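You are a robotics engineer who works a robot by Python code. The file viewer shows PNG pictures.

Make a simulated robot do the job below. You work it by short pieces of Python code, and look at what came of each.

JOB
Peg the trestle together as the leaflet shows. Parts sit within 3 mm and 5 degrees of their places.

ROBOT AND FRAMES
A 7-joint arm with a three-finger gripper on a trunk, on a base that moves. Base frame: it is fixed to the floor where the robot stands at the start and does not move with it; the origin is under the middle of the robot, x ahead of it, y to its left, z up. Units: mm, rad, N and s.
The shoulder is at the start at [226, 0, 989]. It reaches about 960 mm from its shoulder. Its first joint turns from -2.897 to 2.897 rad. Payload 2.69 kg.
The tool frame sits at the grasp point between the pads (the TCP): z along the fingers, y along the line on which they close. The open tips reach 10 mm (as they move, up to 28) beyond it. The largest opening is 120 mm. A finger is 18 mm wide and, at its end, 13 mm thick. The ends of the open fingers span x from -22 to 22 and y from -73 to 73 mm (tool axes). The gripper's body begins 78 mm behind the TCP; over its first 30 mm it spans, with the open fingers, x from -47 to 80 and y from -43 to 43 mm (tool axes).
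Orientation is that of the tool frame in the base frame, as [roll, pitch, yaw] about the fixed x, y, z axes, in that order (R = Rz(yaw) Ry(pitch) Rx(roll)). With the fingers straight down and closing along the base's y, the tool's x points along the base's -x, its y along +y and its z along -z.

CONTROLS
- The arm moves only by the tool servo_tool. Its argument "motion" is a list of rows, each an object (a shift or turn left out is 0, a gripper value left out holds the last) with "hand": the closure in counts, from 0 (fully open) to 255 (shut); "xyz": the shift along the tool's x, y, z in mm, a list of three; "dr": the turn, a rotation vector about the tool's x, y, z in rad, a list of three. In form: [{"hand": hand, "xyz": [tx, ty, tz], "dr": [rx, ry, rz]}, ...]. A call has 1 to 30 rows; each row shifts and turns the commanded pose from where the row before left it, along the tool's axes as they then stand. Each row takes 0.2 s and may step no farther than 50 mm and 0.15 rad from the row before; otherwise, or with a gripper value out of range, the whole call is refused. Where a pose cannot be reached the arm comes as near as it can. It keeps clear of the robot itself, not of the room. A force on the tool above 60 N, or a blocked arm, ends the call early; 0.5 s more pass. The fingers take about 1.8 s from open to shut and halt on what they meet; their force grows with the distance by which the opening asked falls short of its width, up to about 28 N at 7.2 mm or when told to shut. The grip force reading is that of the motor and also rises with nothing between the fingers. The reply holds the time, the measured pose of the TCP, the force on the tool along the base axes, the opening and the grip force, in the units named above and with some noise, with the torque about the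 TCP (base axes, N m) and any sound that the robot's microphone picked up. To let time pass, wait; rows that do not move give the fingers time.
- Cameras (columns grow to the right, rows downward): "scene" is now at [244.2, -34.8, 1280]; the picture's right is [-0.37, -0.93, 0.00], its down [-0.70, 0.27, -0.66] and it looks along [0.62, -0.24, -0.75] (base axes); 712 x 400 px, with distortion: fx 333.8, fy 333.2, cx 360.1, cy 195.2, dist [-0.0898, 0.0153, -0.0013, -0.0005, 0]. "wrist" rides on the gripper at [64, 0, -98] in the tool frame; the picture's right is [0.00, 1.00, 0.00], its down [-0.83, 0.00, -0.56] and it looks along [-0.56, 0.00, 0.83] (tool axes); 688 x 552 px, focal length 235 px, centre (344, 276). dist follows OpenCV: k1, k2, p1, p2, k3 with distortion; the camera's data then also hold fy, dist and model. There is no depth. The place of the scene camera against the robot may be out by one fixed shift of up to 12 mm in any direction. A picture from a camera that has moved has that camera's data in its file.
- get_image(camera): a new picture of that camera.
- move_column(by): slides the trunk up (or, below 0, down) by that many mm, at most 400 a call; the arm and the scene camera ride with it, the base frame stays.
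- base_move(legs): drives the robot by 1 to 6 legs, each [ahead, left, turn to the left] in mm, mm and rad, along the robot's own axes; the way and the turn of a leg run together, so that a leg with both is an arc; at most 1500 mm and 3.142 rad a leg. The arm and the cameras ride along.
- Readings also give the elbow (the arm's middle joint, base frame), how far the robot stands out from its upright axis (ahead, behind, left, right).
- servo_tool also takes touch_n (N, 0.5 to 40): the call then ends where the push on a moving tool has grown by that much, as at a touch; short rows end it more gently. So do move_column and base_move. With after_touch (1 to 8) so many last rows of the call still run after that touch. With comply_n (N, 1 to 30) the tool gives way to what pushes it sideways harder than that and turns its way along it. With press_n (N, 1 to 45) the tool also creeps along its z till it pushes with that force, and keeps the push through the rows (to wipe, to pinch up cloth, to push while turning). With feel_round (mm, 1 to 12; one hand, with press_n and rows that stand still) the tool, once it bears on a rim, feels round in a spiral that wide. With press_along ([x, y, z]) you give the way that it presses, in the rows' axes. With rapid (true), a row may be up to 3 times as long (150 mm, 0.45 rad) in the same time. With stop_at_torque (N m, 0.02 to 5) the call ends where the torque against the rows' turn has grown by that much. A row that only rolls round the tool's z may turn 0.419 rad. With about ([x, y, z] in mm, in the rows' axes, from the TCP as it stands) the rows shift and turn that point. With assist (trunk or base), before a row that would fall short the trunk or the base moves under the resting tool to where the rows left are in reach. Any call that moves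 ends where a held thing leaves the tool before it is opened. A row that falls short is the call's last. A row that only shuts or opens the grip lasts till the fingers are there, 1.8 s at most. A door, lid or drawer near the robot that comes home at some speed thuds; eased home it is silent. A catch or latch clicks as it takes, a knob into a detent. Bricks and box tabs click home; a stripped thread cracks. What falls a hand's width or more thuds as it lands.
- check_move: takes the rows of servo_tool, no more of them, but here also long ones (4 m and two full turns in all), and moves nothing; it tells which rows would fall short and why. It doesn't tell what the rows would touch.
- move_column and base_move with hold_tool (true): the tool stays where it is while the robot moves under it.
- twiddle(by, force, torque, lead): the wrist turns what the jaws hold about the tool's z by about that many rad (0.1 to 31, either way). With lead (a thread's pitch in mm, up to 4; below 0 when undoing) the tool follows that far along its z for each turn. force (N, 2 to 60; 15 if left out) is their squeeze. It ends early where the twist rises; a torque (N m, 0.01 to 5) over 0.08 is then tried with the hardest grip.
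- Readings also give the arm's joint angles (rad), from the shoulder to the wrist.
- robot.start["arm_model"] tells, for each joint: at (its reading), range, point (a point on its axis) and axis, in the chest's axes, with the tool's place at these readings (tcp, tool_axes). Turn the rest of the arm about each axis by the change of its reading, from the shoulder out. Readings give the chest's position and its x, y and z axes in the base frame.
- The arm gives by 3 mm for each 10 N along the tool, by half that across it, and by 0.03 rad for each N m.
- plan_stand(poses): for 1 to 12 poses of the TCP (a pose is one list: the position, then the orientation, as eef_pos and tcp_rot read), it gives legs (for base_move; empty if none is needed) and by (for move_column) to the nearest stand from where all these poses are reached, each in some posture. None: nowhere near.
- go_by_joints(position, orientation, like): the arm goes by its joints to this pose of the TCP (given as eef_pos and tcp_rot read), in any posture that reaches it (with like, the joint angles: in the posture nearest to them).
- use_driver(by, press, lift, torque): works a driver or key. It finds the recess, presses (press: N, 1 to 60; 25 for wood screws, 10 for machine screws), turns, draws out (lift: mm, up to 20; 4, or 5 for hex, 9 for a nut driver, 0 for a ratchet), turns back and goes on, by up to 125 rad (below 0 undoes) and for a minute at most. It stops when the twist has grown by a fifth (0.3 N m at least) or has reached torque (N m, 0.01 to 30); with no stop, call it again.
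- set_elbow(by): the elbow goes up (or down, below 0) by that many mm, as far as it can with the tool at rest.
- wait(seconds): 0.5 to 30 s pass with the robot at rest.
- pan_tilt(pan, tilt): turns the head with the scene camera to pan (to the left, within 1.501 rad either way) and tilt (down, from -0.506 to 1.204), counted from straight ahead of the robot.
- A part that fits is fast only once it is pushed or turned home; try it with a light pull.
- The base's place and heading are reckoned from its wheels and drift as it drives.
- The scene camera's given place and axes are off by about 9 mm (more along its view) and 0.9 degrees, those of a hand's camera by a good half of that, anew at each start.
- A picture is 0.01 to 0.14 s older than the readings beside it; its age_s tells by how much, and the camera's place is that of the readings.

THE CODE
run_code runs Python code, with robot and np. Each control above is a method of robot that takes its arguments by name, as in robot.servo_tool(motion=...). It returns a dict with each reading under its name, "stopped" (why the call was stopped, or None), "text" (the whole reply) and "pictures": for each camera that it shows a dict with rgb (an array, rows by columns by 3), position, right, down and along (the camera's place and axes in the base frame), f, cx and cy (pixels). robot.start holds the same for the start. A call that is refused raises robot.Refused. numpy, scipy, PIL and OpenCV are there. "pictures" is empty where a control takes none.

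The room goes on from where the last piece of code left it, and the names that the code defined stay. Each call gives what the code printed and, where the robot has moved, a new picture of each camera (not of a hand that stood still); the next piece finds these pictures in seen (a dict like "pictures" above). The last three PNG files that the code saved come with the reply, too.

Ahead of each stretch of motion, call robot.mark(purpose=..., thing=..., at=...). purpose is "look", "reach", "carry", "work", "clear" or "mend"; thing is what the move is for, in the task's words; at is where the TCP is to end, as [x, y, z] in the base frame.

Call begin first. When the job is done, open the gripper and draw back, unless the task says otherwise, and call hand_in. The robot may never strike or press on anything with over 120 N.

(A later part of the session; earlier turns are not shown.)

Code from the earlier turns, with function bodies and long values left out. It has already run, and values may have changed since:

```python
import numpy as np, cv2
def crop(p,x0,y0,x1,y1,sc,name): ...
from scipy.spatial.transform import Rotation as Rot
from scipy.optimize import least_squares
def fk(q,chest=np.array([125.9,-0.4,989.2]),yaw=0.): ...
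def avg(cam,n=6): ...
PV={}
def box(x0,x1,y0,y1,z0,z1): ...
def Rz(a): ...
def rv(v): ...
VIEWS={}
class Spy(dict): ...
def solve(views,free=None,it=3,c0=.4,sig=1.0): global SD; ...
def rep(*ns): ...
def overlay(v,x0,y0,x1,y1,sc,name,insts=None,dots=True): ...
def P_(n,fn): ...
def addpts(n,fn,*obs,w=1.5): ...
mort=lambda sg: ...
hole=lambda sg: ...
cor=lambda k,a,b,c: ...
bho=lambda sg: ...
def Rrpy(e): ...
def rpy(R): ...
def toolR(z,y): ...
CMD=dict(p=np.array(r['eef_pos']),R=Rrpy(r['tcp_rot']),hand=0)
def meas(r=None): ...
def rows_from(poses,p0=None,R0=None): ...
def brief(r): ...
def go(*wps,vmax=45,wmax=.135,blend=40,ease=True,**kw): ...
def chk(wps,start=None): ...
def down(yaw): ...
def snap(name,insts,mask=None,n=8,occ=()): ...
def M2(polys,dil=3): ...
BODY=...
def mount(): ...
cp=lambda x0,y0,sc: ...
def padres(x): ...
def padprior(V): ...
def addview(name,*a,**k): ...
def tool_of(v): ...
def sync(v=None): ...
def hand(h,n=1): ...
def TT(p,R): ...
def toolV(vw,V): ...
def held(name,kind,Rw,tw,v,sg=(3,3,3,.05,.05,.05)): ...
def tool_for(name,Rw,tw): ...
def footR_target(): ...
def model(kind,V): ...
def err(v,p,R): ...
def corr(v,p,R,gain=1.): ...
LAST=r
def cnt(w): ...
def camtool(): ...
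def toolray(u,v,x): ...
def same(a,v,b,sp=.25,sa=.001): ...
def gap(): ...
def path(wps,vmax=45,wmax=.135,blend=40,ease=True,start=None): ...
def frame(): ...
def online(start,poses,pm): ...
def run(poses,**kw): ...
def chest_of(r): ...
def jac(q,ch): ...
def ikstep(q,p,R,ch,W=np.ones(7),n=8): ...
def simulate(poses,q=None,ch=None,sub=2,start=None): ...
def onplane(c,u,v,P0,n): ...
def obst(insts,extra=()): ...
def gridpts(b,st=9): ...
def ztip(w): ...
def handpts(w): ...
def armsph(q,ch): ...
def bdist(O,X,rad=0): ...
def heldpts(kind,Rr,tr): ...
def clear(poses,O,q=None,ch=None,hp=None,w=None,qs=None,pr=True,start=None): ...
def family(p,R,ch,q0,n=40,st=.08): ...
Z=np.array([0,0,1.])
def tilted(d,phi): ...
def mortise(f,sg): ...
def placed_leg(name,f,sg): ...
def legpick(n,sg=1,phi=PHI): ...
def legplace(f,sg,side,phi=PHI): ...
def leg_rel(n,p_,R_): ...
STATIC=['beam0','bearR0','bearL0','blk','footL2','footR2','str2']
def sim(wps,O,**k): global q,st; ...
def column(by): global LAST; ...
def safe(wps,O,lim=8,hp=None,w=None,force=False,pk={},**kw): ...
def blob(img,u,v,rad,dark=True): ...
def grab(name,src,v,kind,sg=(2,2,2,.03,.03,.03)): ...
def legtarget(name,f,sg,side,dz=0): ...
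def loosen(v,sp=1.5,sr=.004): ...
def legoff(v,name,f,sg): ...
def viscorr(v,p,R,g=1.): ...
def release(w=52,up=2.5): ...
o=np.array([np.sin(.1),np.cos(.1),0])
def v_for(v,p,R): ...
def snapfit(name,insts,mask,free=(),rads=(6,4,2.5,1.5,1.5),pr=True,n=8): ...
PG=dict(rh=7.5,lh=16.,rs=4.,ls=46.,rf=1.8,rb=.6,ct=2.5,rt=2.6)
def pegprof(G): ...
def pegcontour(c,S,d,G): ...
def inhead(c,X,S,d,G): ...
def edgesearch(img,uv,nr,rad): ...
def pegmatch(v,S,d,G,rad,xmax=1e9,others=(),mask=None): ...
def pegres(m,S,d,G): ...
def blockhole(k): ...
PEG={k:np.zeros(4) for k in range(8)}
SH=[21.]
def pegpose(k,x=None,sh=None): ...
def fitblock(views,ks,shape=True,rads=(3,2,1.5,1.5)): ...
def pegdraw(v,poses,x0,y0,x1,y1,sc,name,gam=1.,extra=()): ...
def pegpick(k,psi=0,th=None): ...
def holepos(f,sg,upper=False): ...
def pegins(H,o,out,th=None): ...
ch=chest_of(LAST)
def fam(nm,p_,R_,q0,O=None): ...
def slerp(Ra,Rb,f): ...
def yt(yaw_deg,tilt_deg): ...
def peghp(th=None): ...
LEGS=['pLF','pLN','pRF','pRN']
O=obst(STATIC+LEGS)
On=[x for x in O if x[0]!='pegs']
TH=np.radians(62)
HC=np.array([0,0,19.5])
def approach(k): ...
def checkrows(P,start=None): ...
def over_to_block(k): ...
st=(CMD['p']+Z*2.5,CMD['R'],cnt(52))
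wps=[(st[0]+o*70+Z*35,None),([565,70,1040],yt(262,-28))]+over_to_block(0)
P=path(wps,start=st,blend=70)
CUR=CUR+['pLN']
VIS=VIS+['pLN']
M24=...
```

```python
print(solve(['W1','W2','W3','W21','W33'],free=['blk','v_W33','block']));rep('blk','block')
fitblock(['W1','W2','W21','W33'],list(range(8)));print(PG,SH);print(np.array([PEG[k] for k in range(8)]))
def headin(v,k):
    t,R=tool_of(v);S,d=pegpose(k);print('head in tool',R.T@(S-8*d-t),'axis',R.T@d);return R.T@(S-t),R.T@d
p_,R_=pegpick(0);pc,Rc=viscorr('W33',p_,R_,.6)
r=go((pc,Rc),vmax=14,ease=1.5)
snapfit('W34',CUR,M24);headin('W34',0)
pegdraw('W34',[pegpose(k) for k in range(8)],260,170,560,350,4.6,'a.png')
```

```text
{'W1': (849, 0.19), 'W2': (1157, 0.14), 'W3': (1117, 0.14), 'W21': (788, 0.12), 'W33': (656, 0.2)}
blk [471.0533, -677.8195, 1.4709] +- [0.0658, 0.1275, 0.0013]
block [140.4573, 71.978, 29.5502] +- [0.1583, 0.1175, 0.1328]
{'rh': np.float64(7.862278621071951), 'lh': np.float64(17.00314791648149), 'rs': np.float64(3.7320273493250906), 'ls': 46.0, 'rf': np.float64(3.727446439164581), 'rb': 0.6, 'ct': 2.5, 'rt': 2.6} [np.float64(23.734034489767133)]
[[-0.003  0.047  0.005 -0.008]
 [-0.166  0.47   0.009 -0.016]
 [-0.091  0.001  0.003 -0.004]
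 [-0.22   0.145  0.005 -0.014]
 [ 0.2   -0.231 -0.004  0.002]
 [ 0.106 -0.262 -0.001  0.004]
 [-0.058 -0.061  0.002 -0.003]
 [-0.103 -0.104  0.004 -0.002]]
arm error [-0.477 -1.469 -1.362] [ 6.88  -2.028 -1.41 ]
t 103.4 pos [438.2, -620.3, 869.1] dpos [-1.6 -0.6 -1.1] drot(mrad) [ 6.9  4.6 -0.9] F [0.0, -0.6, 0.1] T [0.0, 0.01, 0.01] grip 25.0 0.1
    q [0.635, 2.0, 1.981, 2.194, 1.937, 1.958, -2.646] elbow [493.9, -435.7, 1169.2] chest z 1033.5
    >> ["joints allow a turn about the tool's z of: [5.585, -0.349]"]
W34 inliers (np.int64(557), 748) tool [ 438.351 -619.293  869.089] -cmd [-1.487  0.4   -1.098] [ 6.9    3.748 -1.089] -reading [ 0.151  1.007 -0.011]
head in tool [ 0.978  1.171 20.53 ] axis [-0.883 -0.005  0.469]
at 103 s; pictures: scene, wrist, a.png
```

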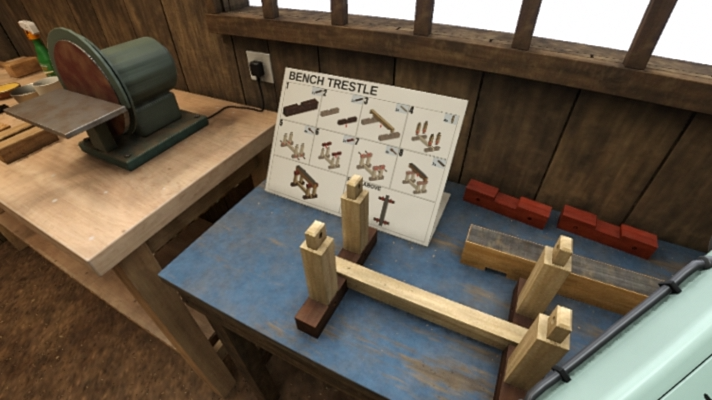

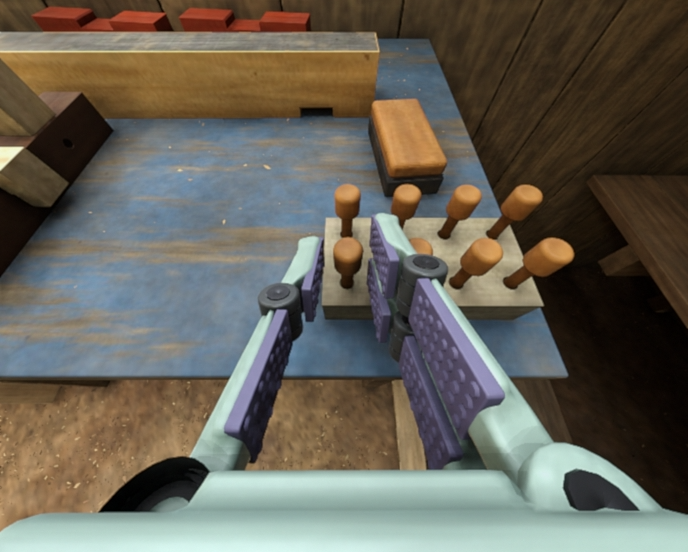

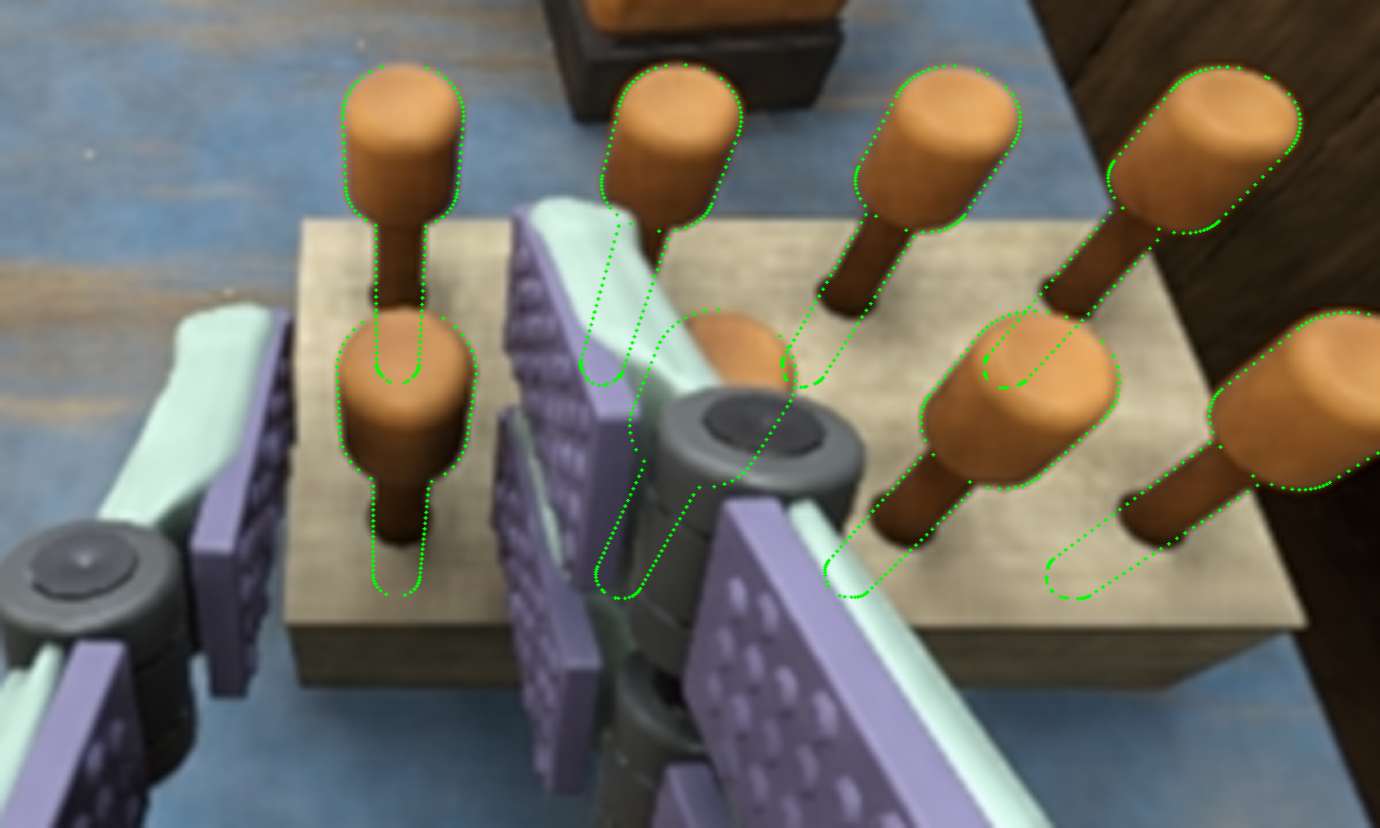

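```python
PG.update(rh=7.87,lh=17.,rs=3.75,rf=3.6)
def nudge_close(v,k):
    t,R=tool_of(v);S,d=pegpose(k);e_=R.T@(S-8.5*d-t)-HC;p=CMD['p']+R@(e_*.9)
    return run([(p,CMD['R'],CMD['hand']),(p,CMD['R'],CMD['hand']),(p,CMD['R'],255)])
r=nudge_close('W34',0)
M16=M2([BODY,[(618,478),(662,478),(664,590),(645,650),(620,655),(550,915),(500,945),(365,920),(535,630),(528,595),(556,565),(590,560)],[(742,430),(780,432),(812,505),(862,508),(888,535),(880,570),(1100,890),(1000,945),(830,945),(778,720),(760,700),(732,685),(724,600),(726,500)]],1)
snapfit('W35',CUR,M16);SD0=headin('W35',0)
robot.mark(purpose='carry',thing='peg',at=pegins(*holepos('footR2',1),18)[0].round().tolist())
r=go((CMD['p']+Z*36,None),vmax=14,ease=4)
snapfit('W36',CUR,M16)
t,R=tool_of('W36');pegdraw('W36',[(t+R@SD0[0],R@SD0[1])],280,200,420,340,8,'b.png',gam=.7)
pegdraw('W35',[pegpose(0)],280,200,420,340,8,'a.png',gam=.7)
```

```text
t 104.6 pos [438.7, -621.6, 870.7] dpos [-2.3 -0.7 -0.3] drot(mrad) [ 0.1  4.3 -0.4] F [0.2, 0.0, -0.1] T [0.02, 0.03, 0.0] grip 15.9 27.6
    q [0.635, 2.0, 1.983, 2.19, 1.943, 1.958, -2.648] elbow [493.9, -435.7, 1169.2] chest z 1033.5
    >> ['mean force: [-0.11, 0.33, 0.15]', "joints allow a turn about the tool's z of: [5.585, -0.349]"]
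W35 inliers (np.int64(565), 739) tool [ 439.21  -620.954  869.975] -cmd [-1.752 -0.085 -0.995] [-0.186  1.066 -0.864] -reading [ 0.51   0.646 -0.725]
head in tool [-0.354 -0.456 20.051] axis [-0.885 -0.012  0.466]
t 105.7 pos [439.1, -620.9, 907.6] dpos [-1.9 -0.   0.6] drot(mrad) [-1.8  4.5 -4. ] F [0.2, -0.1, 0.1] T [0.01, 0.0, -0.03] grip 15.9 27.9
    q [0.595, 2.063, 1.901, 2.203, 1.888, 1.965, -2.594] elbow [491.5, -422.2, 1193.9] chest z 1033.5
    >> ["joints allow a turn about the tool's z of: [5.585, -0.349]"]
W36 inliers (np.int64(506), 766) tool [ 439.066 -620.135  905.557] -cmd [-1.896  0.735 -1.413] [-1.151  1.181 -2.125] -reading [-0.034  0.765 -2.043]
at 106 s; pictures: scene, wrist, b.png, a.png
```

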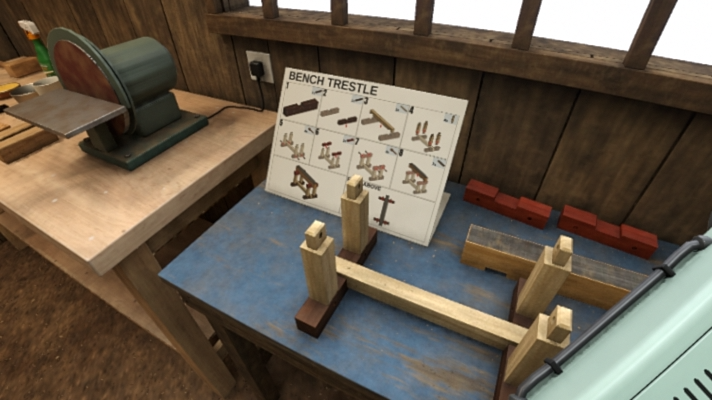

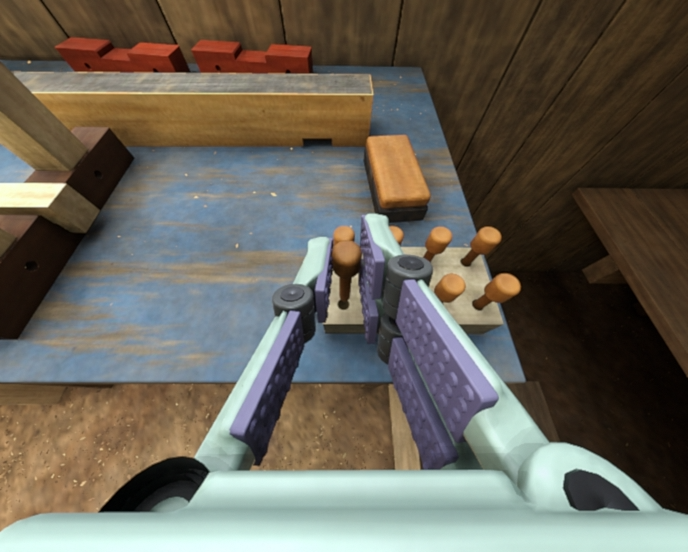

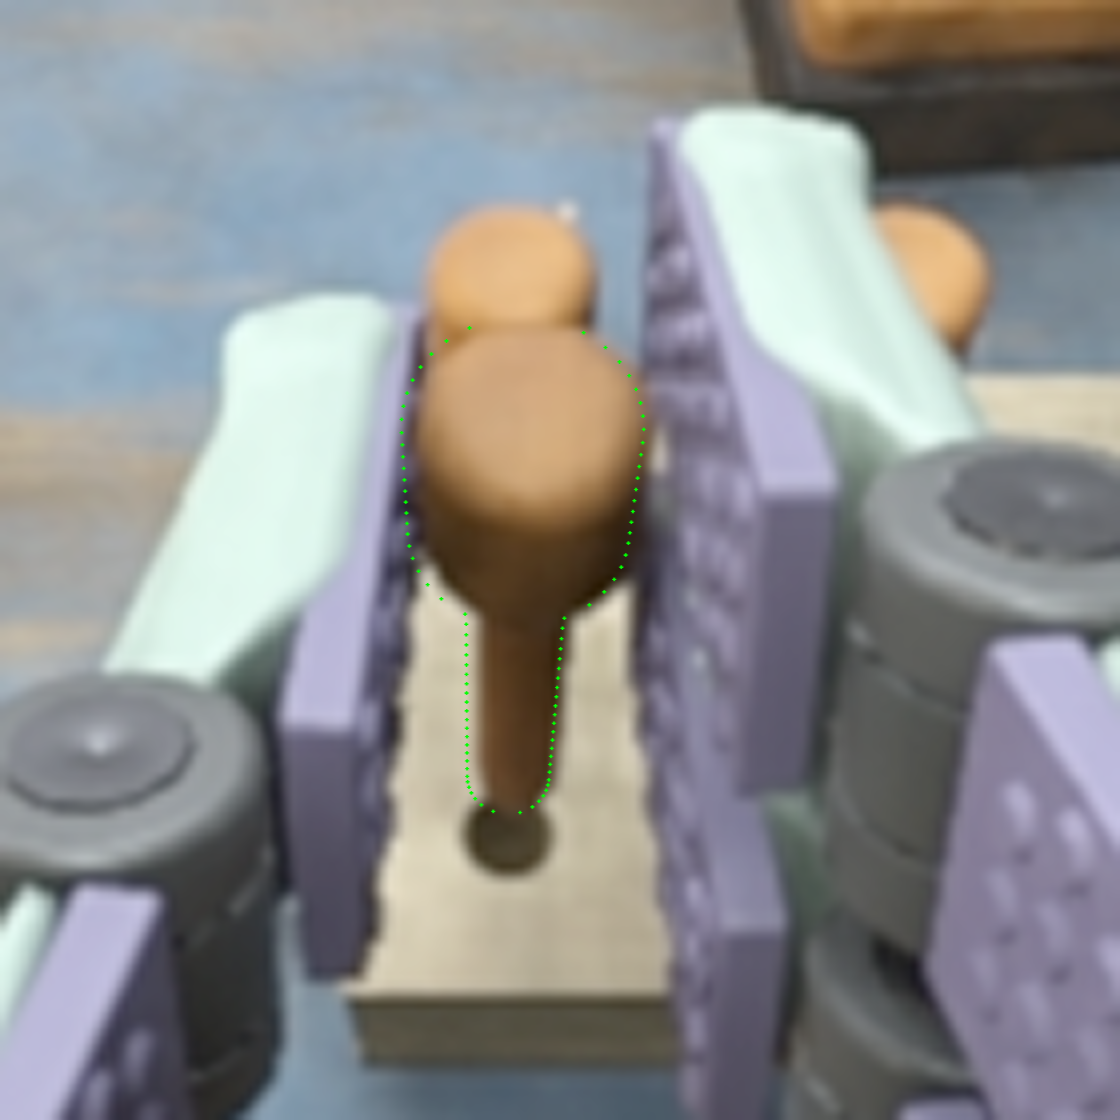

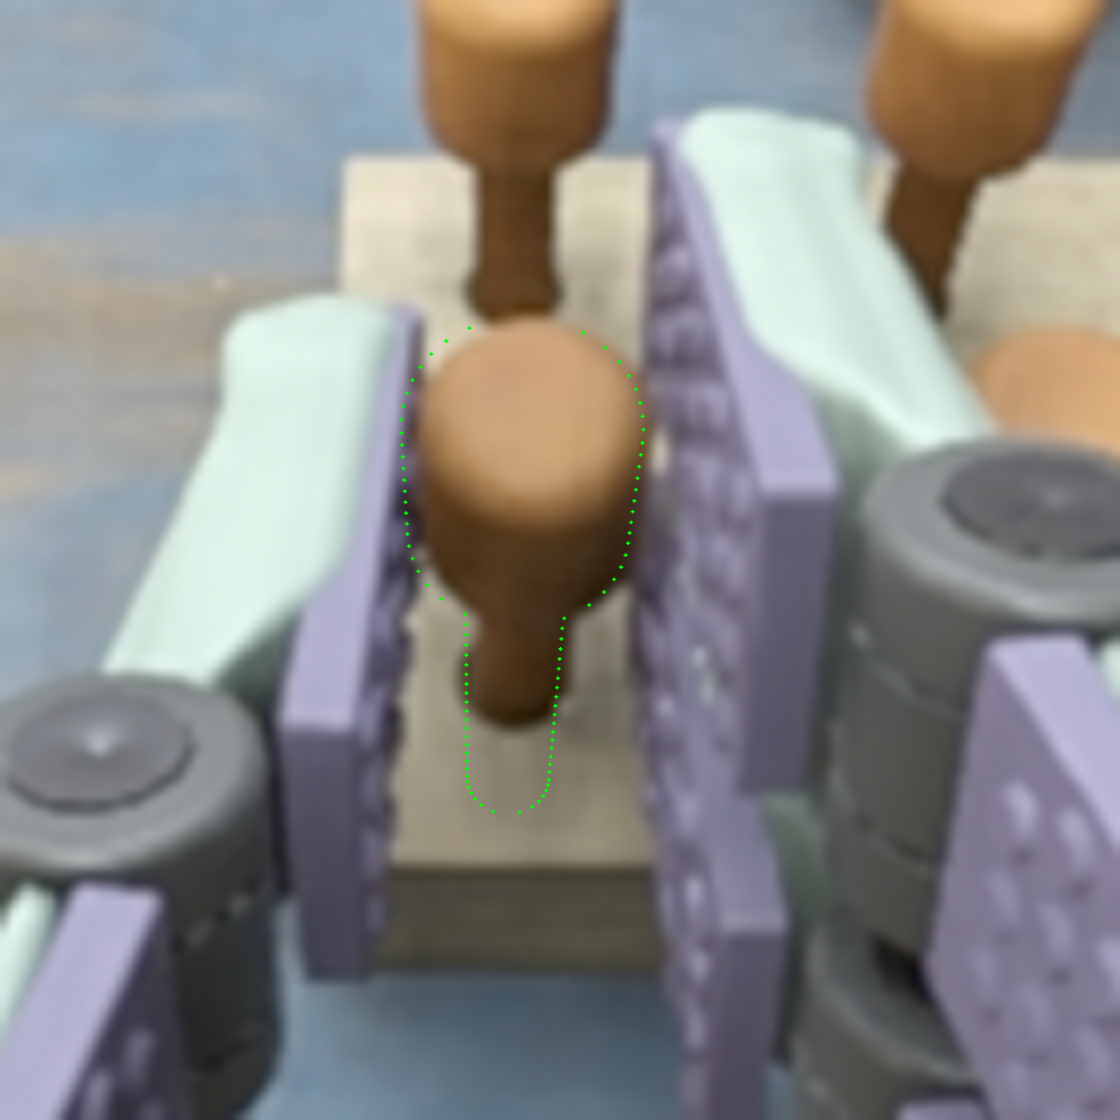

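```python
LEFT=list(range(1,8))
def obst2(insts,pegsin=()):
    O=[x for x in obst(insts) if x[0]!='pegs']
    for k in LEFT:
        S,d=pegpose(k);O.append(('peg%d'%k,np.eye(3),S,box(-7.5,7.5,-7.5,7.5,0,17)));O.append(('peg%d'%k,np.eye(3),S,box(-4,4,-4,4,-24,0)))
    for H,oo in pegsin: O.append(('pegin',Rz(np.arctan2(oo[1],oo[0])),H,box(0,17,-8,8,-8,8)))
    return O
def fitheld(v,S,d,fitlen=False,sp=(.3,.5,.3),sa=(.012,.012)):
    """peg in the tool frame from one hand picture; prior from the pick"""
    t,R=tool_of(v);e1=np.array([d[2],0,-d[0]]);x=np.zeros(6)
    def pose(x):
        dd=d+x[3]*e1+x[4]*np.array([0,1,0]);dd/=np.linalg.norm(dd);return S+x[:3],dd
    for rad in(2.5,1.5,1.5):
        G=dict(PG);G['ls']+=x[5];a,b=pose(x);m=pegmatch(v,t+R@a,R@b,G,rad)
        def f(x):
            G=dict(PG);G['ls']+=x[5];a,b=pose(x);return np.r_[pegres(m,t+R@a,R@b,G),x[:3]/np.array(sp)*.6,x[3:5]/np.array(sa)*.6,x[5]/(3 if fitlen else .01)*.6]
        x=least_squares(f,x,loss='soft_l1',f_scale=.5).x
    if fitlen: PG['ls']+=x[5]
    a,b=pose(x);print('held peg: shoulder',a,'axis',b,'tip',a+b*PG['ls'],'change',x);return a,b
S_,d_=SD0;S_=S_*[1,0,1]+[0,.25,0];d_=d_*[1,0,1];d_/=np.linalg.norm(d_)
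HP=fitheld('W36',S_,d_,True,sa=(.004,.012));print(PG['ls'])
def instarget(HP,H,oo,out):
    S,d=HP;y=np.array([0,1.,0])-d*d[1];y/=np.linalg.norm(y);A=np.array([d,y,np.cross(d,y)]).T
    yw=tilted(oo,-.4)[:,1];B=np.array([-oo,yw,np.cross(-oo,yw)]).T;R=B@A.T
    return H+oo*out-R@S,R
H,oo=holepos('footR2',1);pi_,Ri=instarget(HP,H,oo,54);O=obst2(STATIC+LEGS)
p_,R_=CMD['p'],CMD['R']
wps=[(p_+[0,15,35],slerp(R_,Ri,.1)),([540,-520,945],slerp(R_,Ri,.58)),(pi_+Z*35+oo*12,Ri),(pi_,Ri)]
P=path(wps,blend=50);clear(P,O,hp=peghp(),w=16);checkrows(P)
r=safe(wps,O,lim=3,hp=peghp(),w=16)
snapfit('W37',CUR,M16)
t,R=tool_of('W37')
def holering(H,oo,r_=4.5): u=np.cross(oo,Z);return np.array([H+r_*(np.cos(a)*u+np.sin(a)*Z) for a in np.arange(24)*np.pi/12])
pegdraw('W37',[(t+R@HP[0],R@HP[1])],290,230,400,350,9,'b.png',gam=.5,extra=[holering(H,oo)]);overlay('W37',0,0,688,552,2,'a.png')
```

```text
held peg: shoulder [-7.674  0.173 23.855] axis [-0.884 -0.008  0.468] tip [-46.337  -0.188  44.313] change [-0.243 -0.077  0.075  0.002 -0.008 -2.257]
43.7432249152905
  n 21 {'fing': (2.6, 'table', 20), 'body': (47.5, 'beam0', 20), 'arm': (31.7, 'pRF', 20), 'held': (6.8, 'footR2', 20), 'jl': (0.01, 'j2', 2), 'ikerr': (-0.0, '', 0)} maxdq 0.19 
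     q [-0.16   1.804  1.731  1.785  1.408  1.854  0.075] elbow [ 596. -189. 1111.]
   check: every row is in reach
  n 21 {'fing': (2.6, 'table', 20), 'body': (47.5, 'beam0', 20), 'arm': (31.7, 'pRF', 20), 'held': (6.8, 'footR2', 20), 'jl': (0.01, 'j2', 2), 'ikerr': (-0.0, '', 0)} maxdq 0.19 
     q [-0.16   1.805  1.731  1.785  1.408  1.854  0.075] elbow [ 596. -189. 1111.]
Traceback (most recent call last):
  File "code61", line 31, in <module>
    r=safe(wps,O,lim=3,hp=peghp(),w=16)
  File "code39", line 11, in safe
    if (bad or res['ikerr'][0]<-2e-3) and not force: raise RuntimeError('not clear: %s'%bad)
                                                     ^^^^^^^^^^^^^^^^^^^^^^^^^^^^^^^^^^^^^^^
RuntimeError: not clear: ['fing']
at 106 s; pictures: scene, wrist
```

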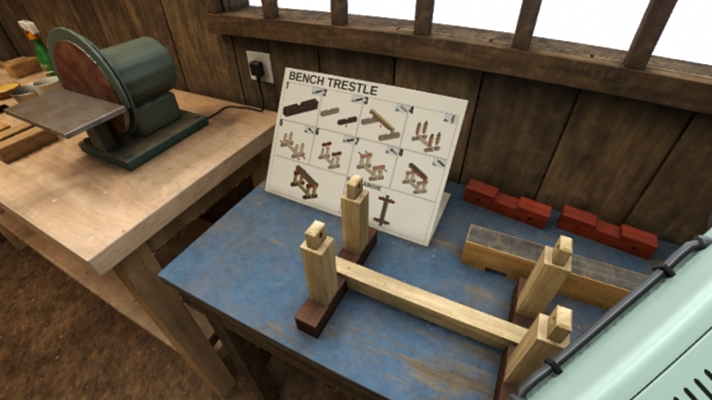

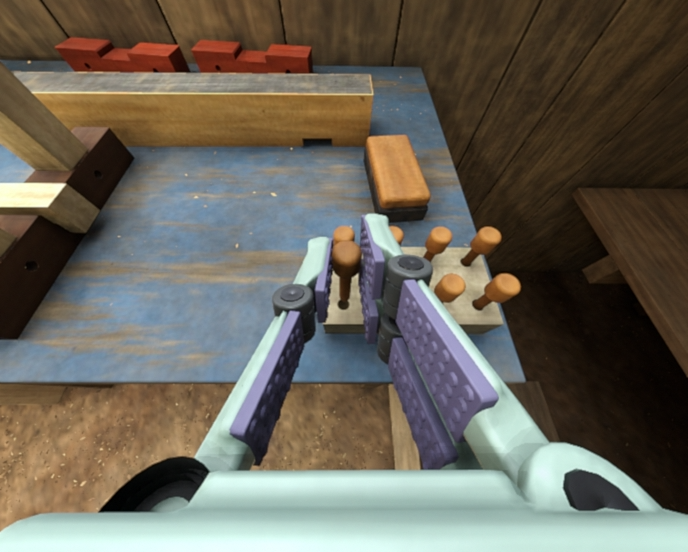

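```python
PG['ls']=44.
wps=[(p_+[0,15,35],slerp(R_,Ri,.1)),([540,-520,945],slerp(R_,Ri,.58)),(pi_+Z*40+oo*10,Ri)]
r=safe(wps,O,lim=3,hp=peghp(),w=16,pk=dict(ease=8))
clear(path([(pi_+Z*2,Ri),(instarget(HP,H,oo,17)[0],Ri)],vmax=20),O,w=16)
```

```text
n 19 {'fing': (15.3, 'peg1', 0), 'body': (75.3, 'beam0', 18), 'arm': (62.1, 'pRF', 18), 'held': (19.2, 'pRF', 18), 'jl': (0.01, 'j2', 2), 'ikerr': (-0.0, '', 0)} maxdq 0.19 
     q [-0.143  1.852  1.674  1.753  1.351  1.908  0.088] elbow [ 592. -196. 1130.]
t 110.0 pos [632.6, -446.0, 876.8] dpos [-1.2 -1.8 -0.9] drot(mrad) [ 5.2 -1.9  0.1] F [-0.2, -0.5, 1.1] T [0.0, 0.02, 0.0] grip 15.9 28.4
    q [-0.129, 1.899, 1.721, 1.751, 1.316, 1.862, 0.094] elbow [588.9, -199.3, 1143.5] chest z 1033.3
    >> ["joints allow a turn about the tool's z of: [2.793, -3.142]"]
  n 7 {'fing': (2.5, 'footR2', 6), 'body': (32.1, 'pRF', 6), 'arm': (33.1, 'pRF', 6), 'jl': (0.16, 'j6', 0), 'ikerr': (-0.0, '', 0)} maxdq 0.04 
     q [-0.252  1.866  1.765  1.864  1.387  1.791  0.107] elbow [ 588. -158. 1132.]
at 110 s; pictures: scene, wrist
```

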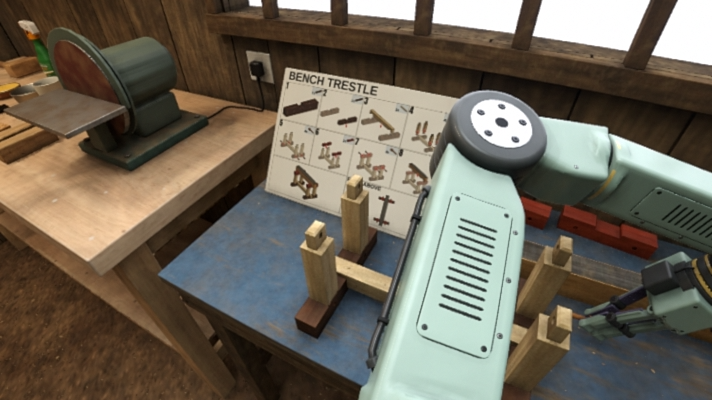

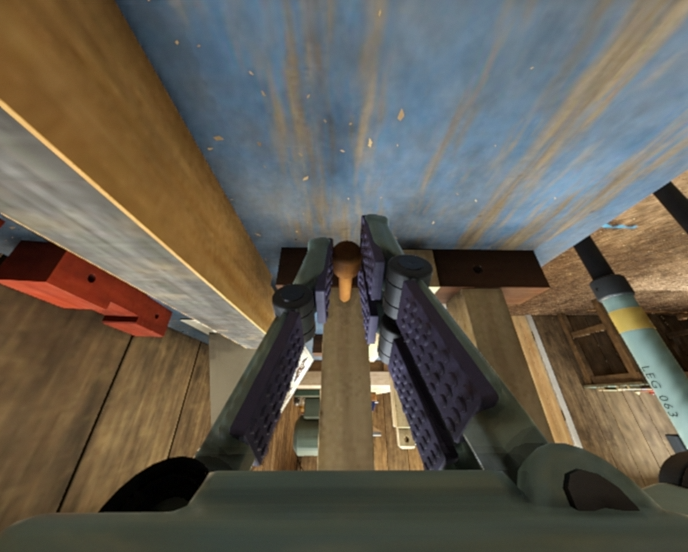

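```python
snapfit('W37',CUR,M16);S37=avg('scene',8);addview('S37',S37,'scene',[],None,None)
t,R=tool_of('W37')
def holering(H,oo,r_=4.5): u=np.cross(oo,Z);return np.array([H+r_*(np.cos(a)*u+np.sin(a)*Z) for a in np.arange(24)*np.pi/12])
pegdraw('W37',[(t+R@HP[0],R@HP[1])],290,215,400,335,9,'b.png',gam=.6,extra=[holering(H,oo)]);overlay('W37',0,0,688,552,2,'a.png')
pegdraw('S37',[(t+R@HP[0],R@HP[1])],545,285,645,360,12,'c.png',gam=.7)
```

```text
W37 inliers (np.int64(379), 586) tool [ 634.634 -447.189  875.521] -cmd [ 0.859 -3.005 -2.167] [ 7.633 -2.128  1.994] -reading [ 2.034 -1.189 -1.279]
at 110 s; pictures: b.png, a.png, c.png
```

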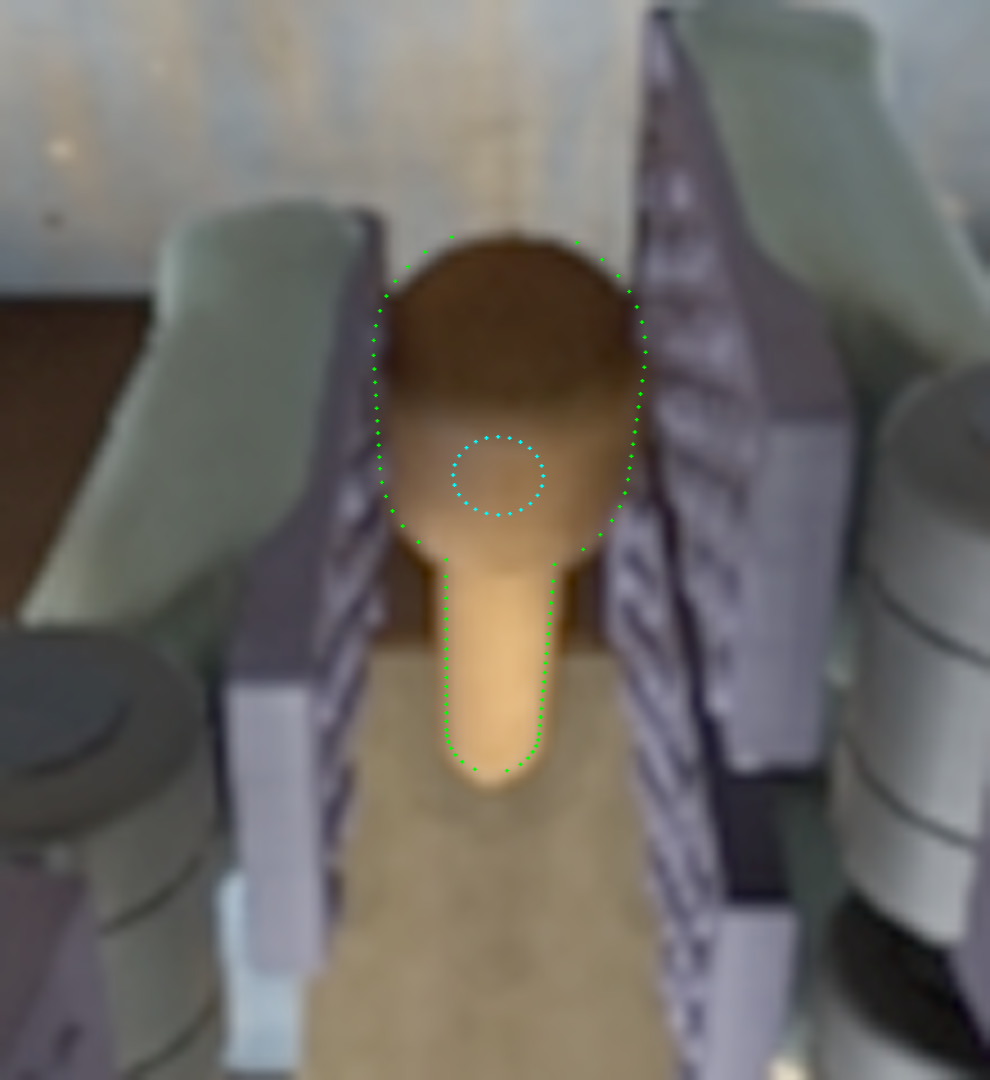

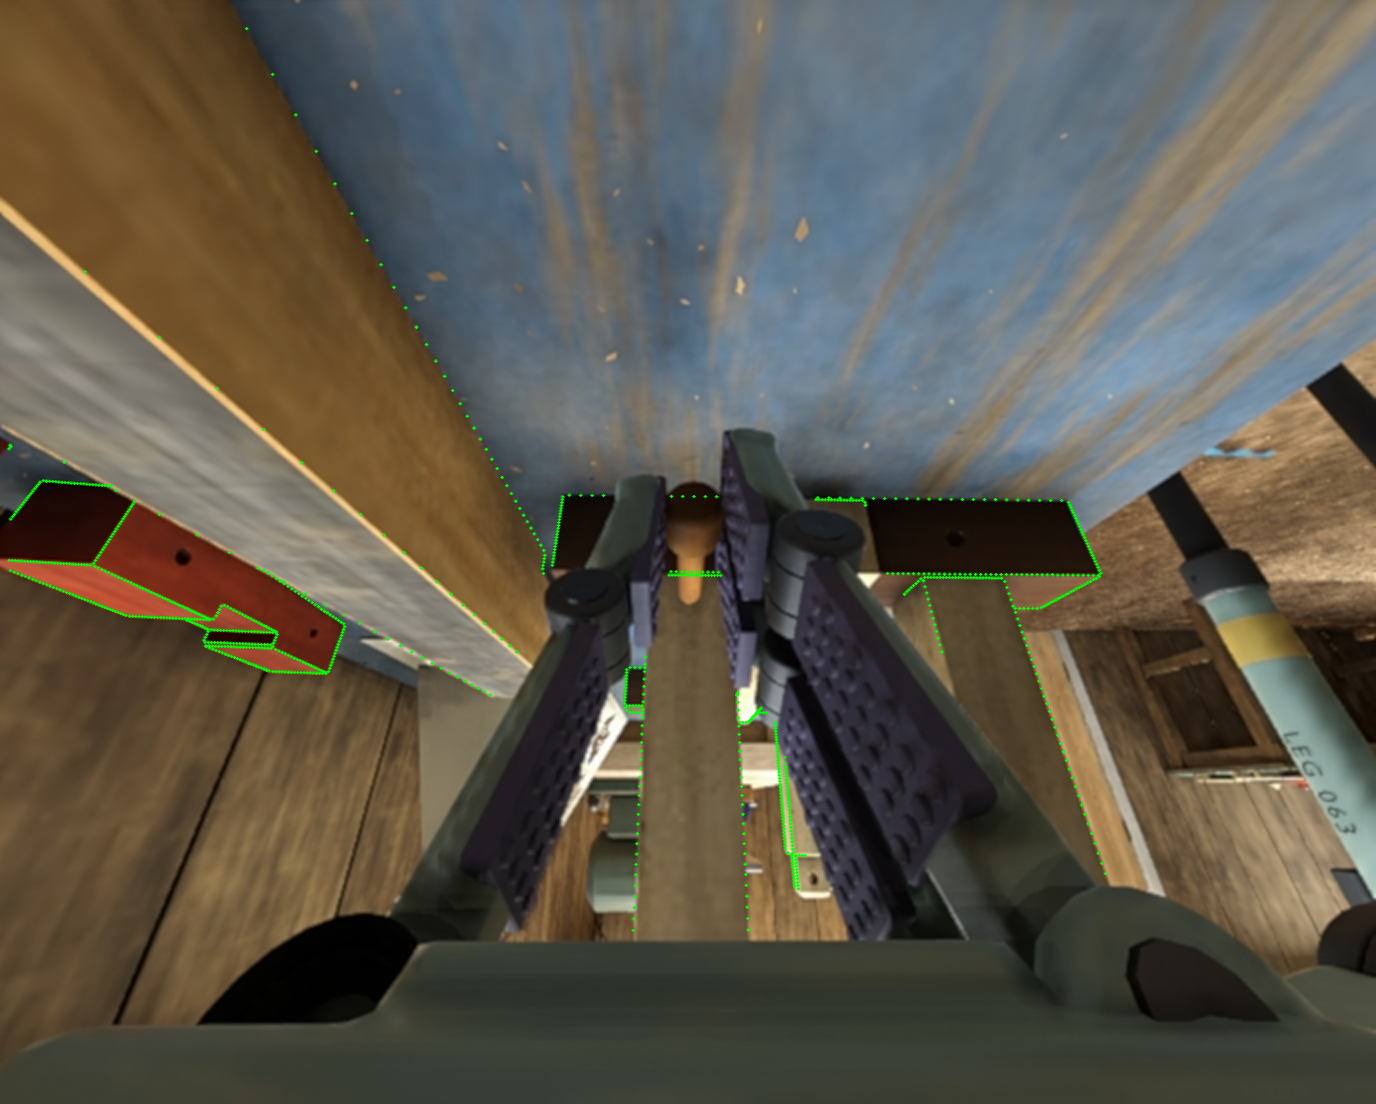

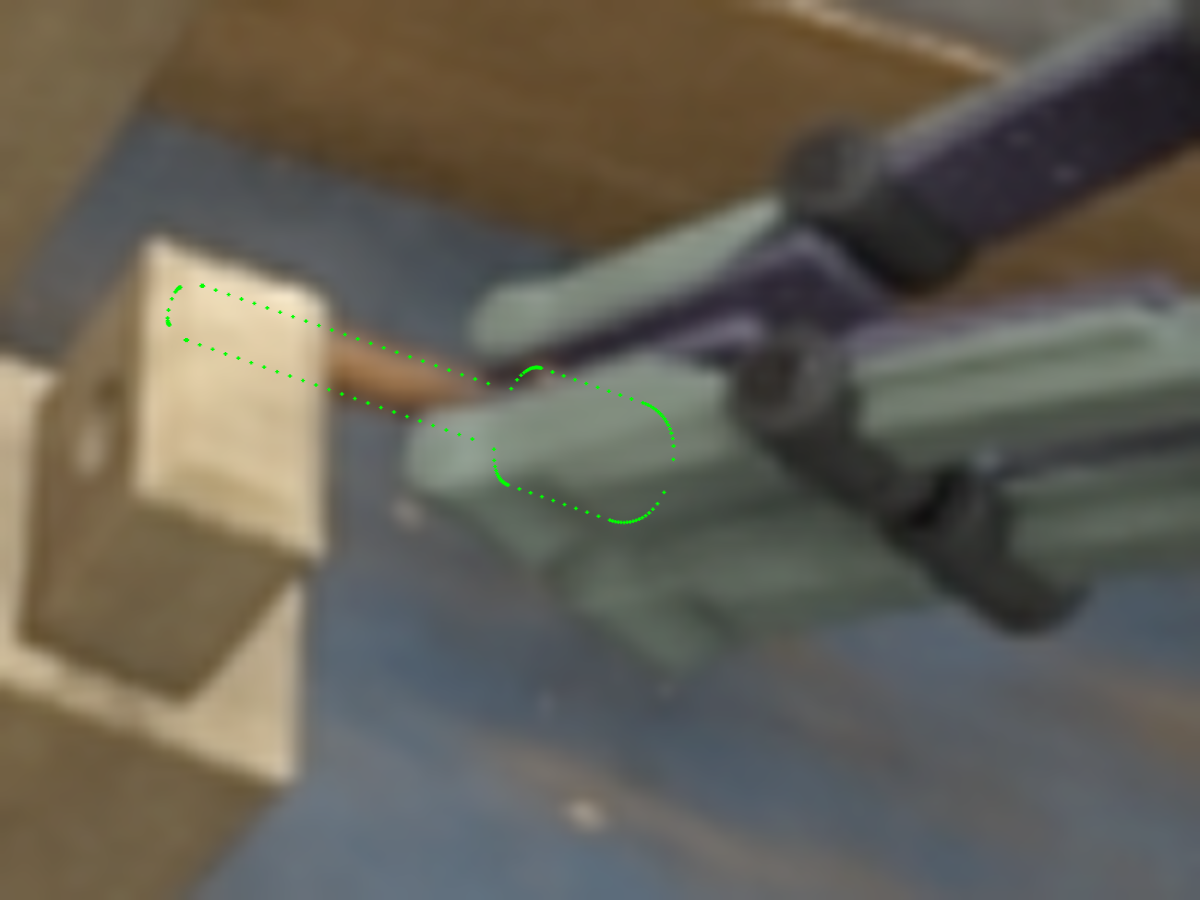

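```python
PG.update(ct=3.,rt=2.2)
HP=fitheld('W37',S_,d_,True,sa=(.003,.012));print(PG['ls'])
pi_,Ri=instarget(HP,H,oo,PG['ls']+7)
r=go((pi_+Z*1.2,Ri),vmax=14,ease=1.2)
snapfit('W38',CUR,M16)
def pegoff(v,HP,H,oo):
    t,R=tool_of(v);tip=t+R@(HP[0]+HP[1]*PG['ls']);u=np.cross(oo,Z);d=R@HP[1]
    print('tip - hole: side %.2f up %.2f out %.2f | lean side %.0f up %.0f mrad | shoulder out %.2f'%((tip-H)@u,(tip-H)[2],(tip-H)@oo,1000*d@u,1000*d[2],(t+R@HP[0]-H)@oo));return tip-H
pegoff('W38',HP,H,oo)
def pegview(v,HP,H,oo,name='b.png',gam=.45):
    t,R=tool_of(v);pegdraw(v,[(t+R@HP[0],R@HP[1])],305,235,385,335,11,name,gam=gam,extra=[holering(H,oo)])
pegview('W38',HP,H,oo);overlay('W38',0,130,688,480,2,'a.png')
im=VIEWS['W38']['p']['rgb'];crop((255*(im/255.)**.45).astype(np.uint8),305,235,385,335,11,'c.png')
```

```text
held peg: shoulder [-8.055  0.286 23.6  ] axis [-0.885 -0.01   0.466] tip [-47.287  -0.14   44.288] change [-0.624  0.036 -0.181  0.    -0.01   0.355]
44.35482143822308
t 111.5 pos [634.4, -434.8, 839.1] dpos [-0.7 -3.   0.6] drot(mrad) [ 6.4 -3.7 -0.2] F [0.5, -0.5, 0.3] T [0.01, -0.02, 0.02] grip 15.9 27.9
    q [-0.152, 1.854, 1.772, 1.791, 1.37, 1.81, 0.075] elbow [591.1, -194.2, 1127.6] chest z 1033.4
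    >> ["joints allow a turn about the tool's z of: [2.793, -3.142]"]
W38 inliers (np.int64(362), 477) tool [ 634.827 -435.326  837.693] -cmd [-0.296 -3.523 -0.815] [ 6.833 -2.948  0.589] -reading [ 0.427 -0.526 -1.407]
tip - hole: side -0.05 up 0.83 out 10.42 | lean side 1 up 7 mrad | shoulder out 54.77
at 112 s; pictures: scene, wrist, b.png, a.png, c.png
```

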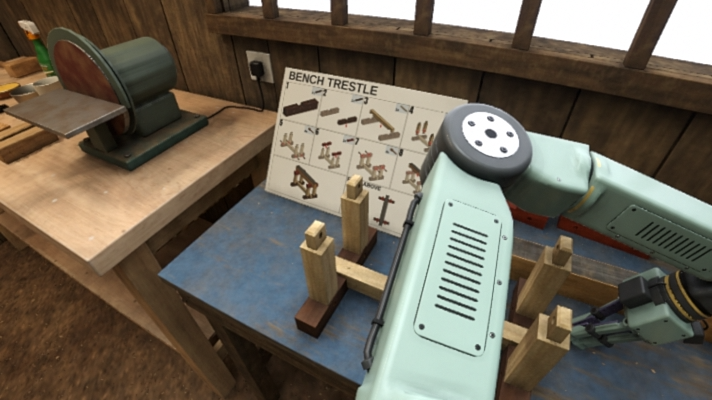

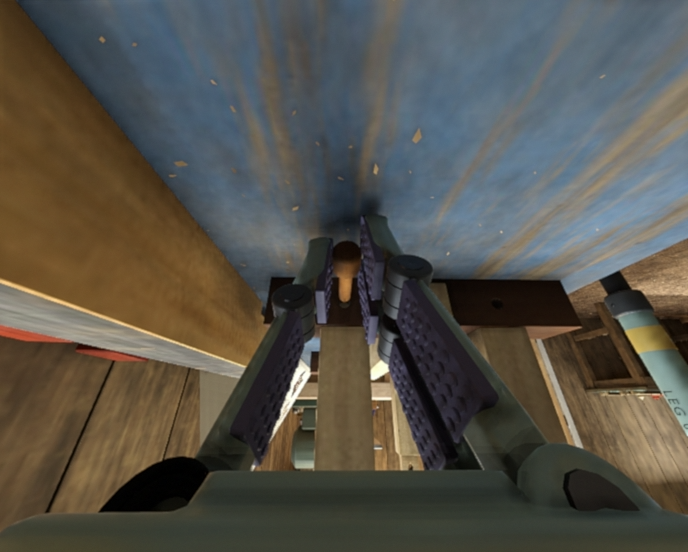

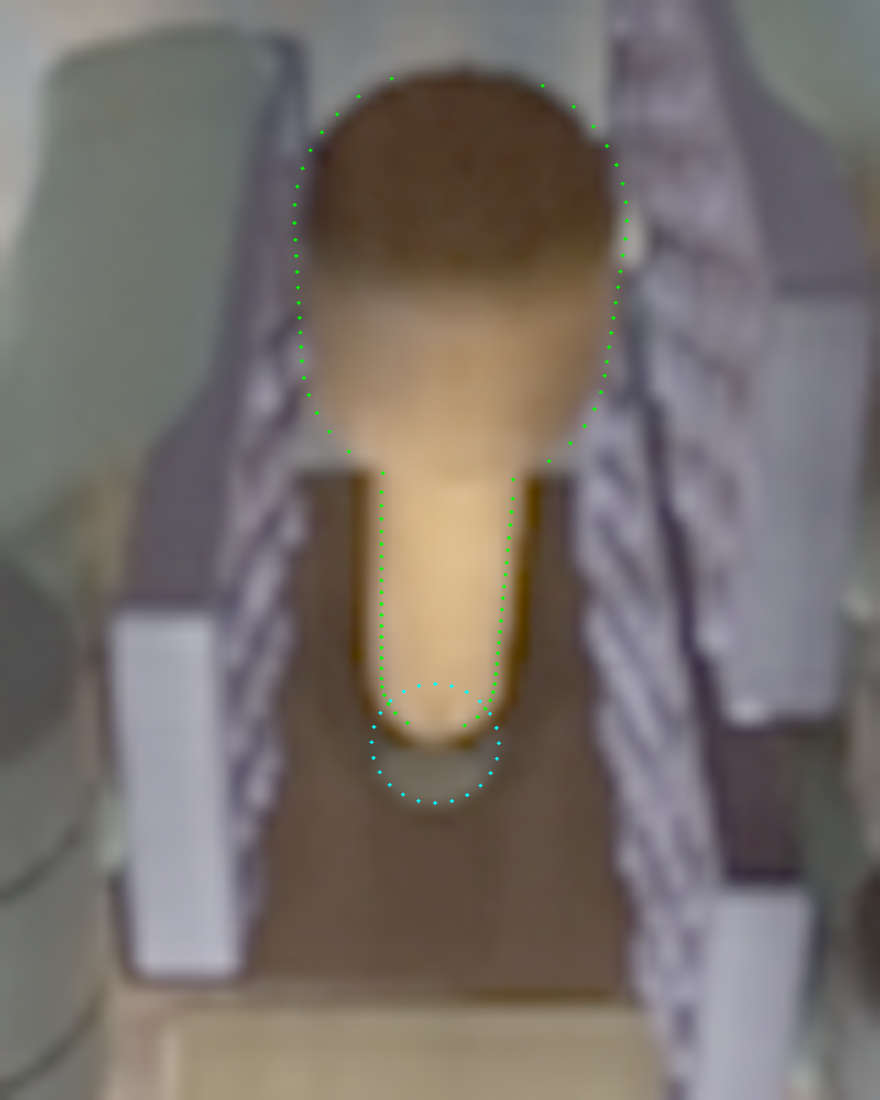

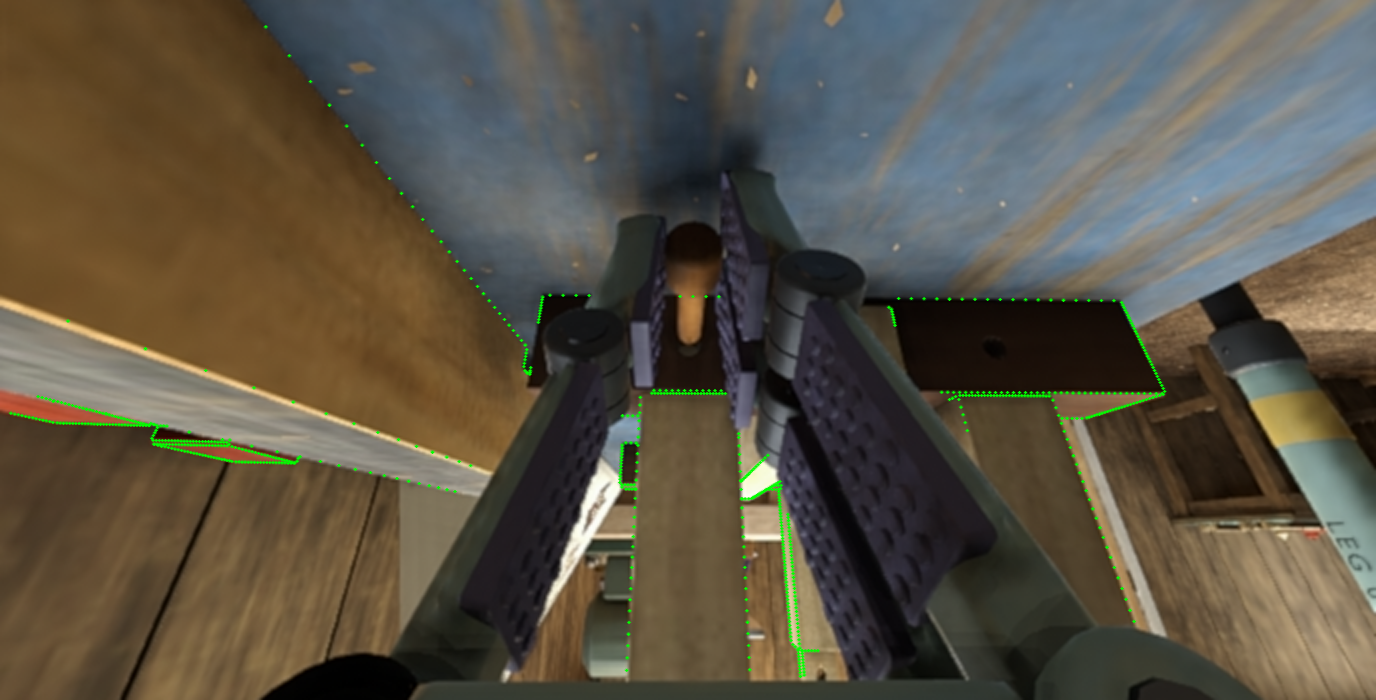

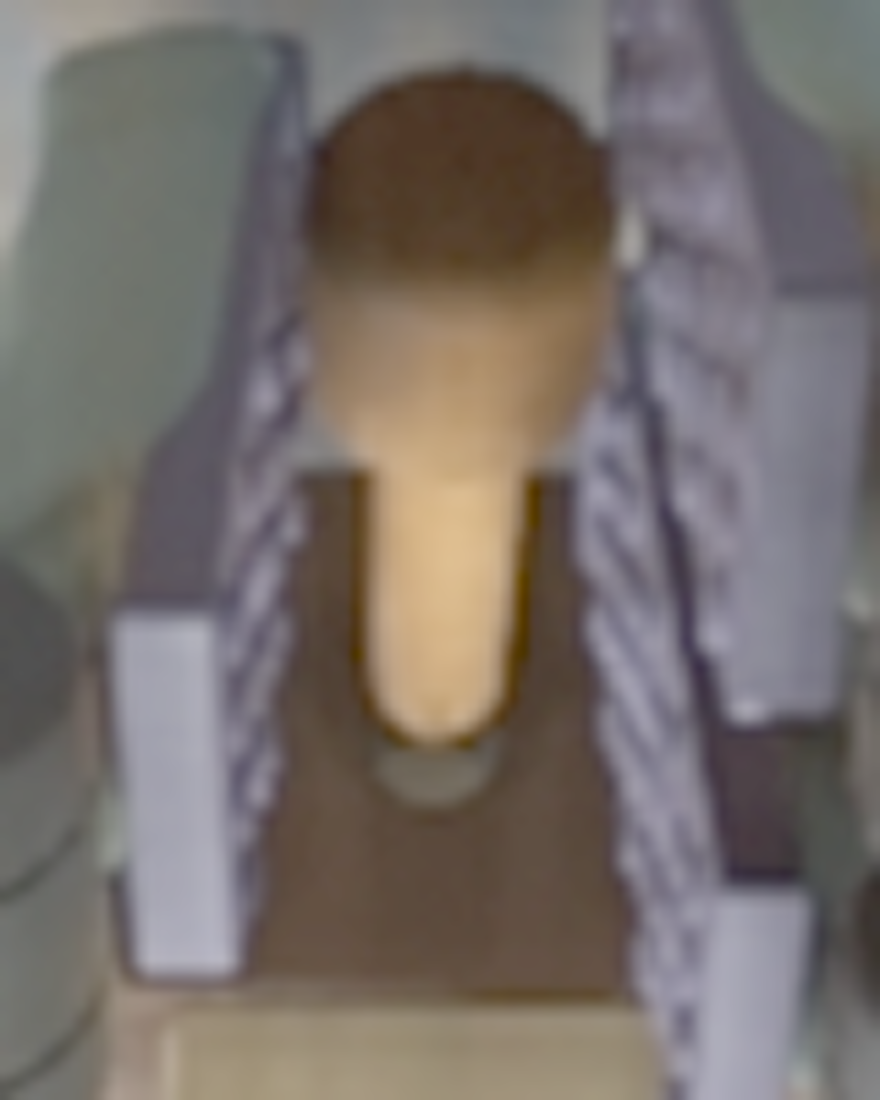

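```python
robot.mark(purpose='work',thing='peg',at=instarget(HP,H,oo,18)[0].round().tolist())
p0=CMD['p']-Z*.7
r=go((p0-oo*5,None),(p0-oo*35.5,None),vmax=4,blend=2,ease=False,touch_n=4)
snapfit('W39',CUR,M16);pegoff('W39',HP,H,oo);pegview('W39',HP,H,oo)
```

```text
t 113.0 pos [634.5, -422.6, 838.8] dpos [0. 0. 0.] drot(mrad) [0. 0. 0.] F [0.5, 0.1, 0.8] T [-0.04, -0.02, 0.02] grip 15.9 27.6
    q [-0.183, 1.859, 1.77, 1.82, 1.375, 1.803, 0.084] elbow [590.8, -181.1, 1129.0] chest z 1033.4
    STOPPED: stopped in row 5: the force on the tool changed by as much as was asked; the commanded pose now lies on the row's line, as far along as the tool got
    >> ["joints allow a turn about the tool's z of: [2.793, -3.142]", "stopped in row 5: the force on the tool changed by as much as was asked; the commanded pose now lies on the row's line, as far along as the tool got"]
W39 inliers (np.int64(330), 488) tool [ 635.236 -424.331  837.143] -cmd [-0.771 -1.584 -0.666] [ 5.478 -1.232 -4.096] -reading [ 0.736 -1.731 -1.657]
tip - hole: side 0.35 up 0.18 out -0.54 | lean side -4 up 6 mrad | shoulder out 43.81
at 113 s; pictures: scene, wrist, b.png
```

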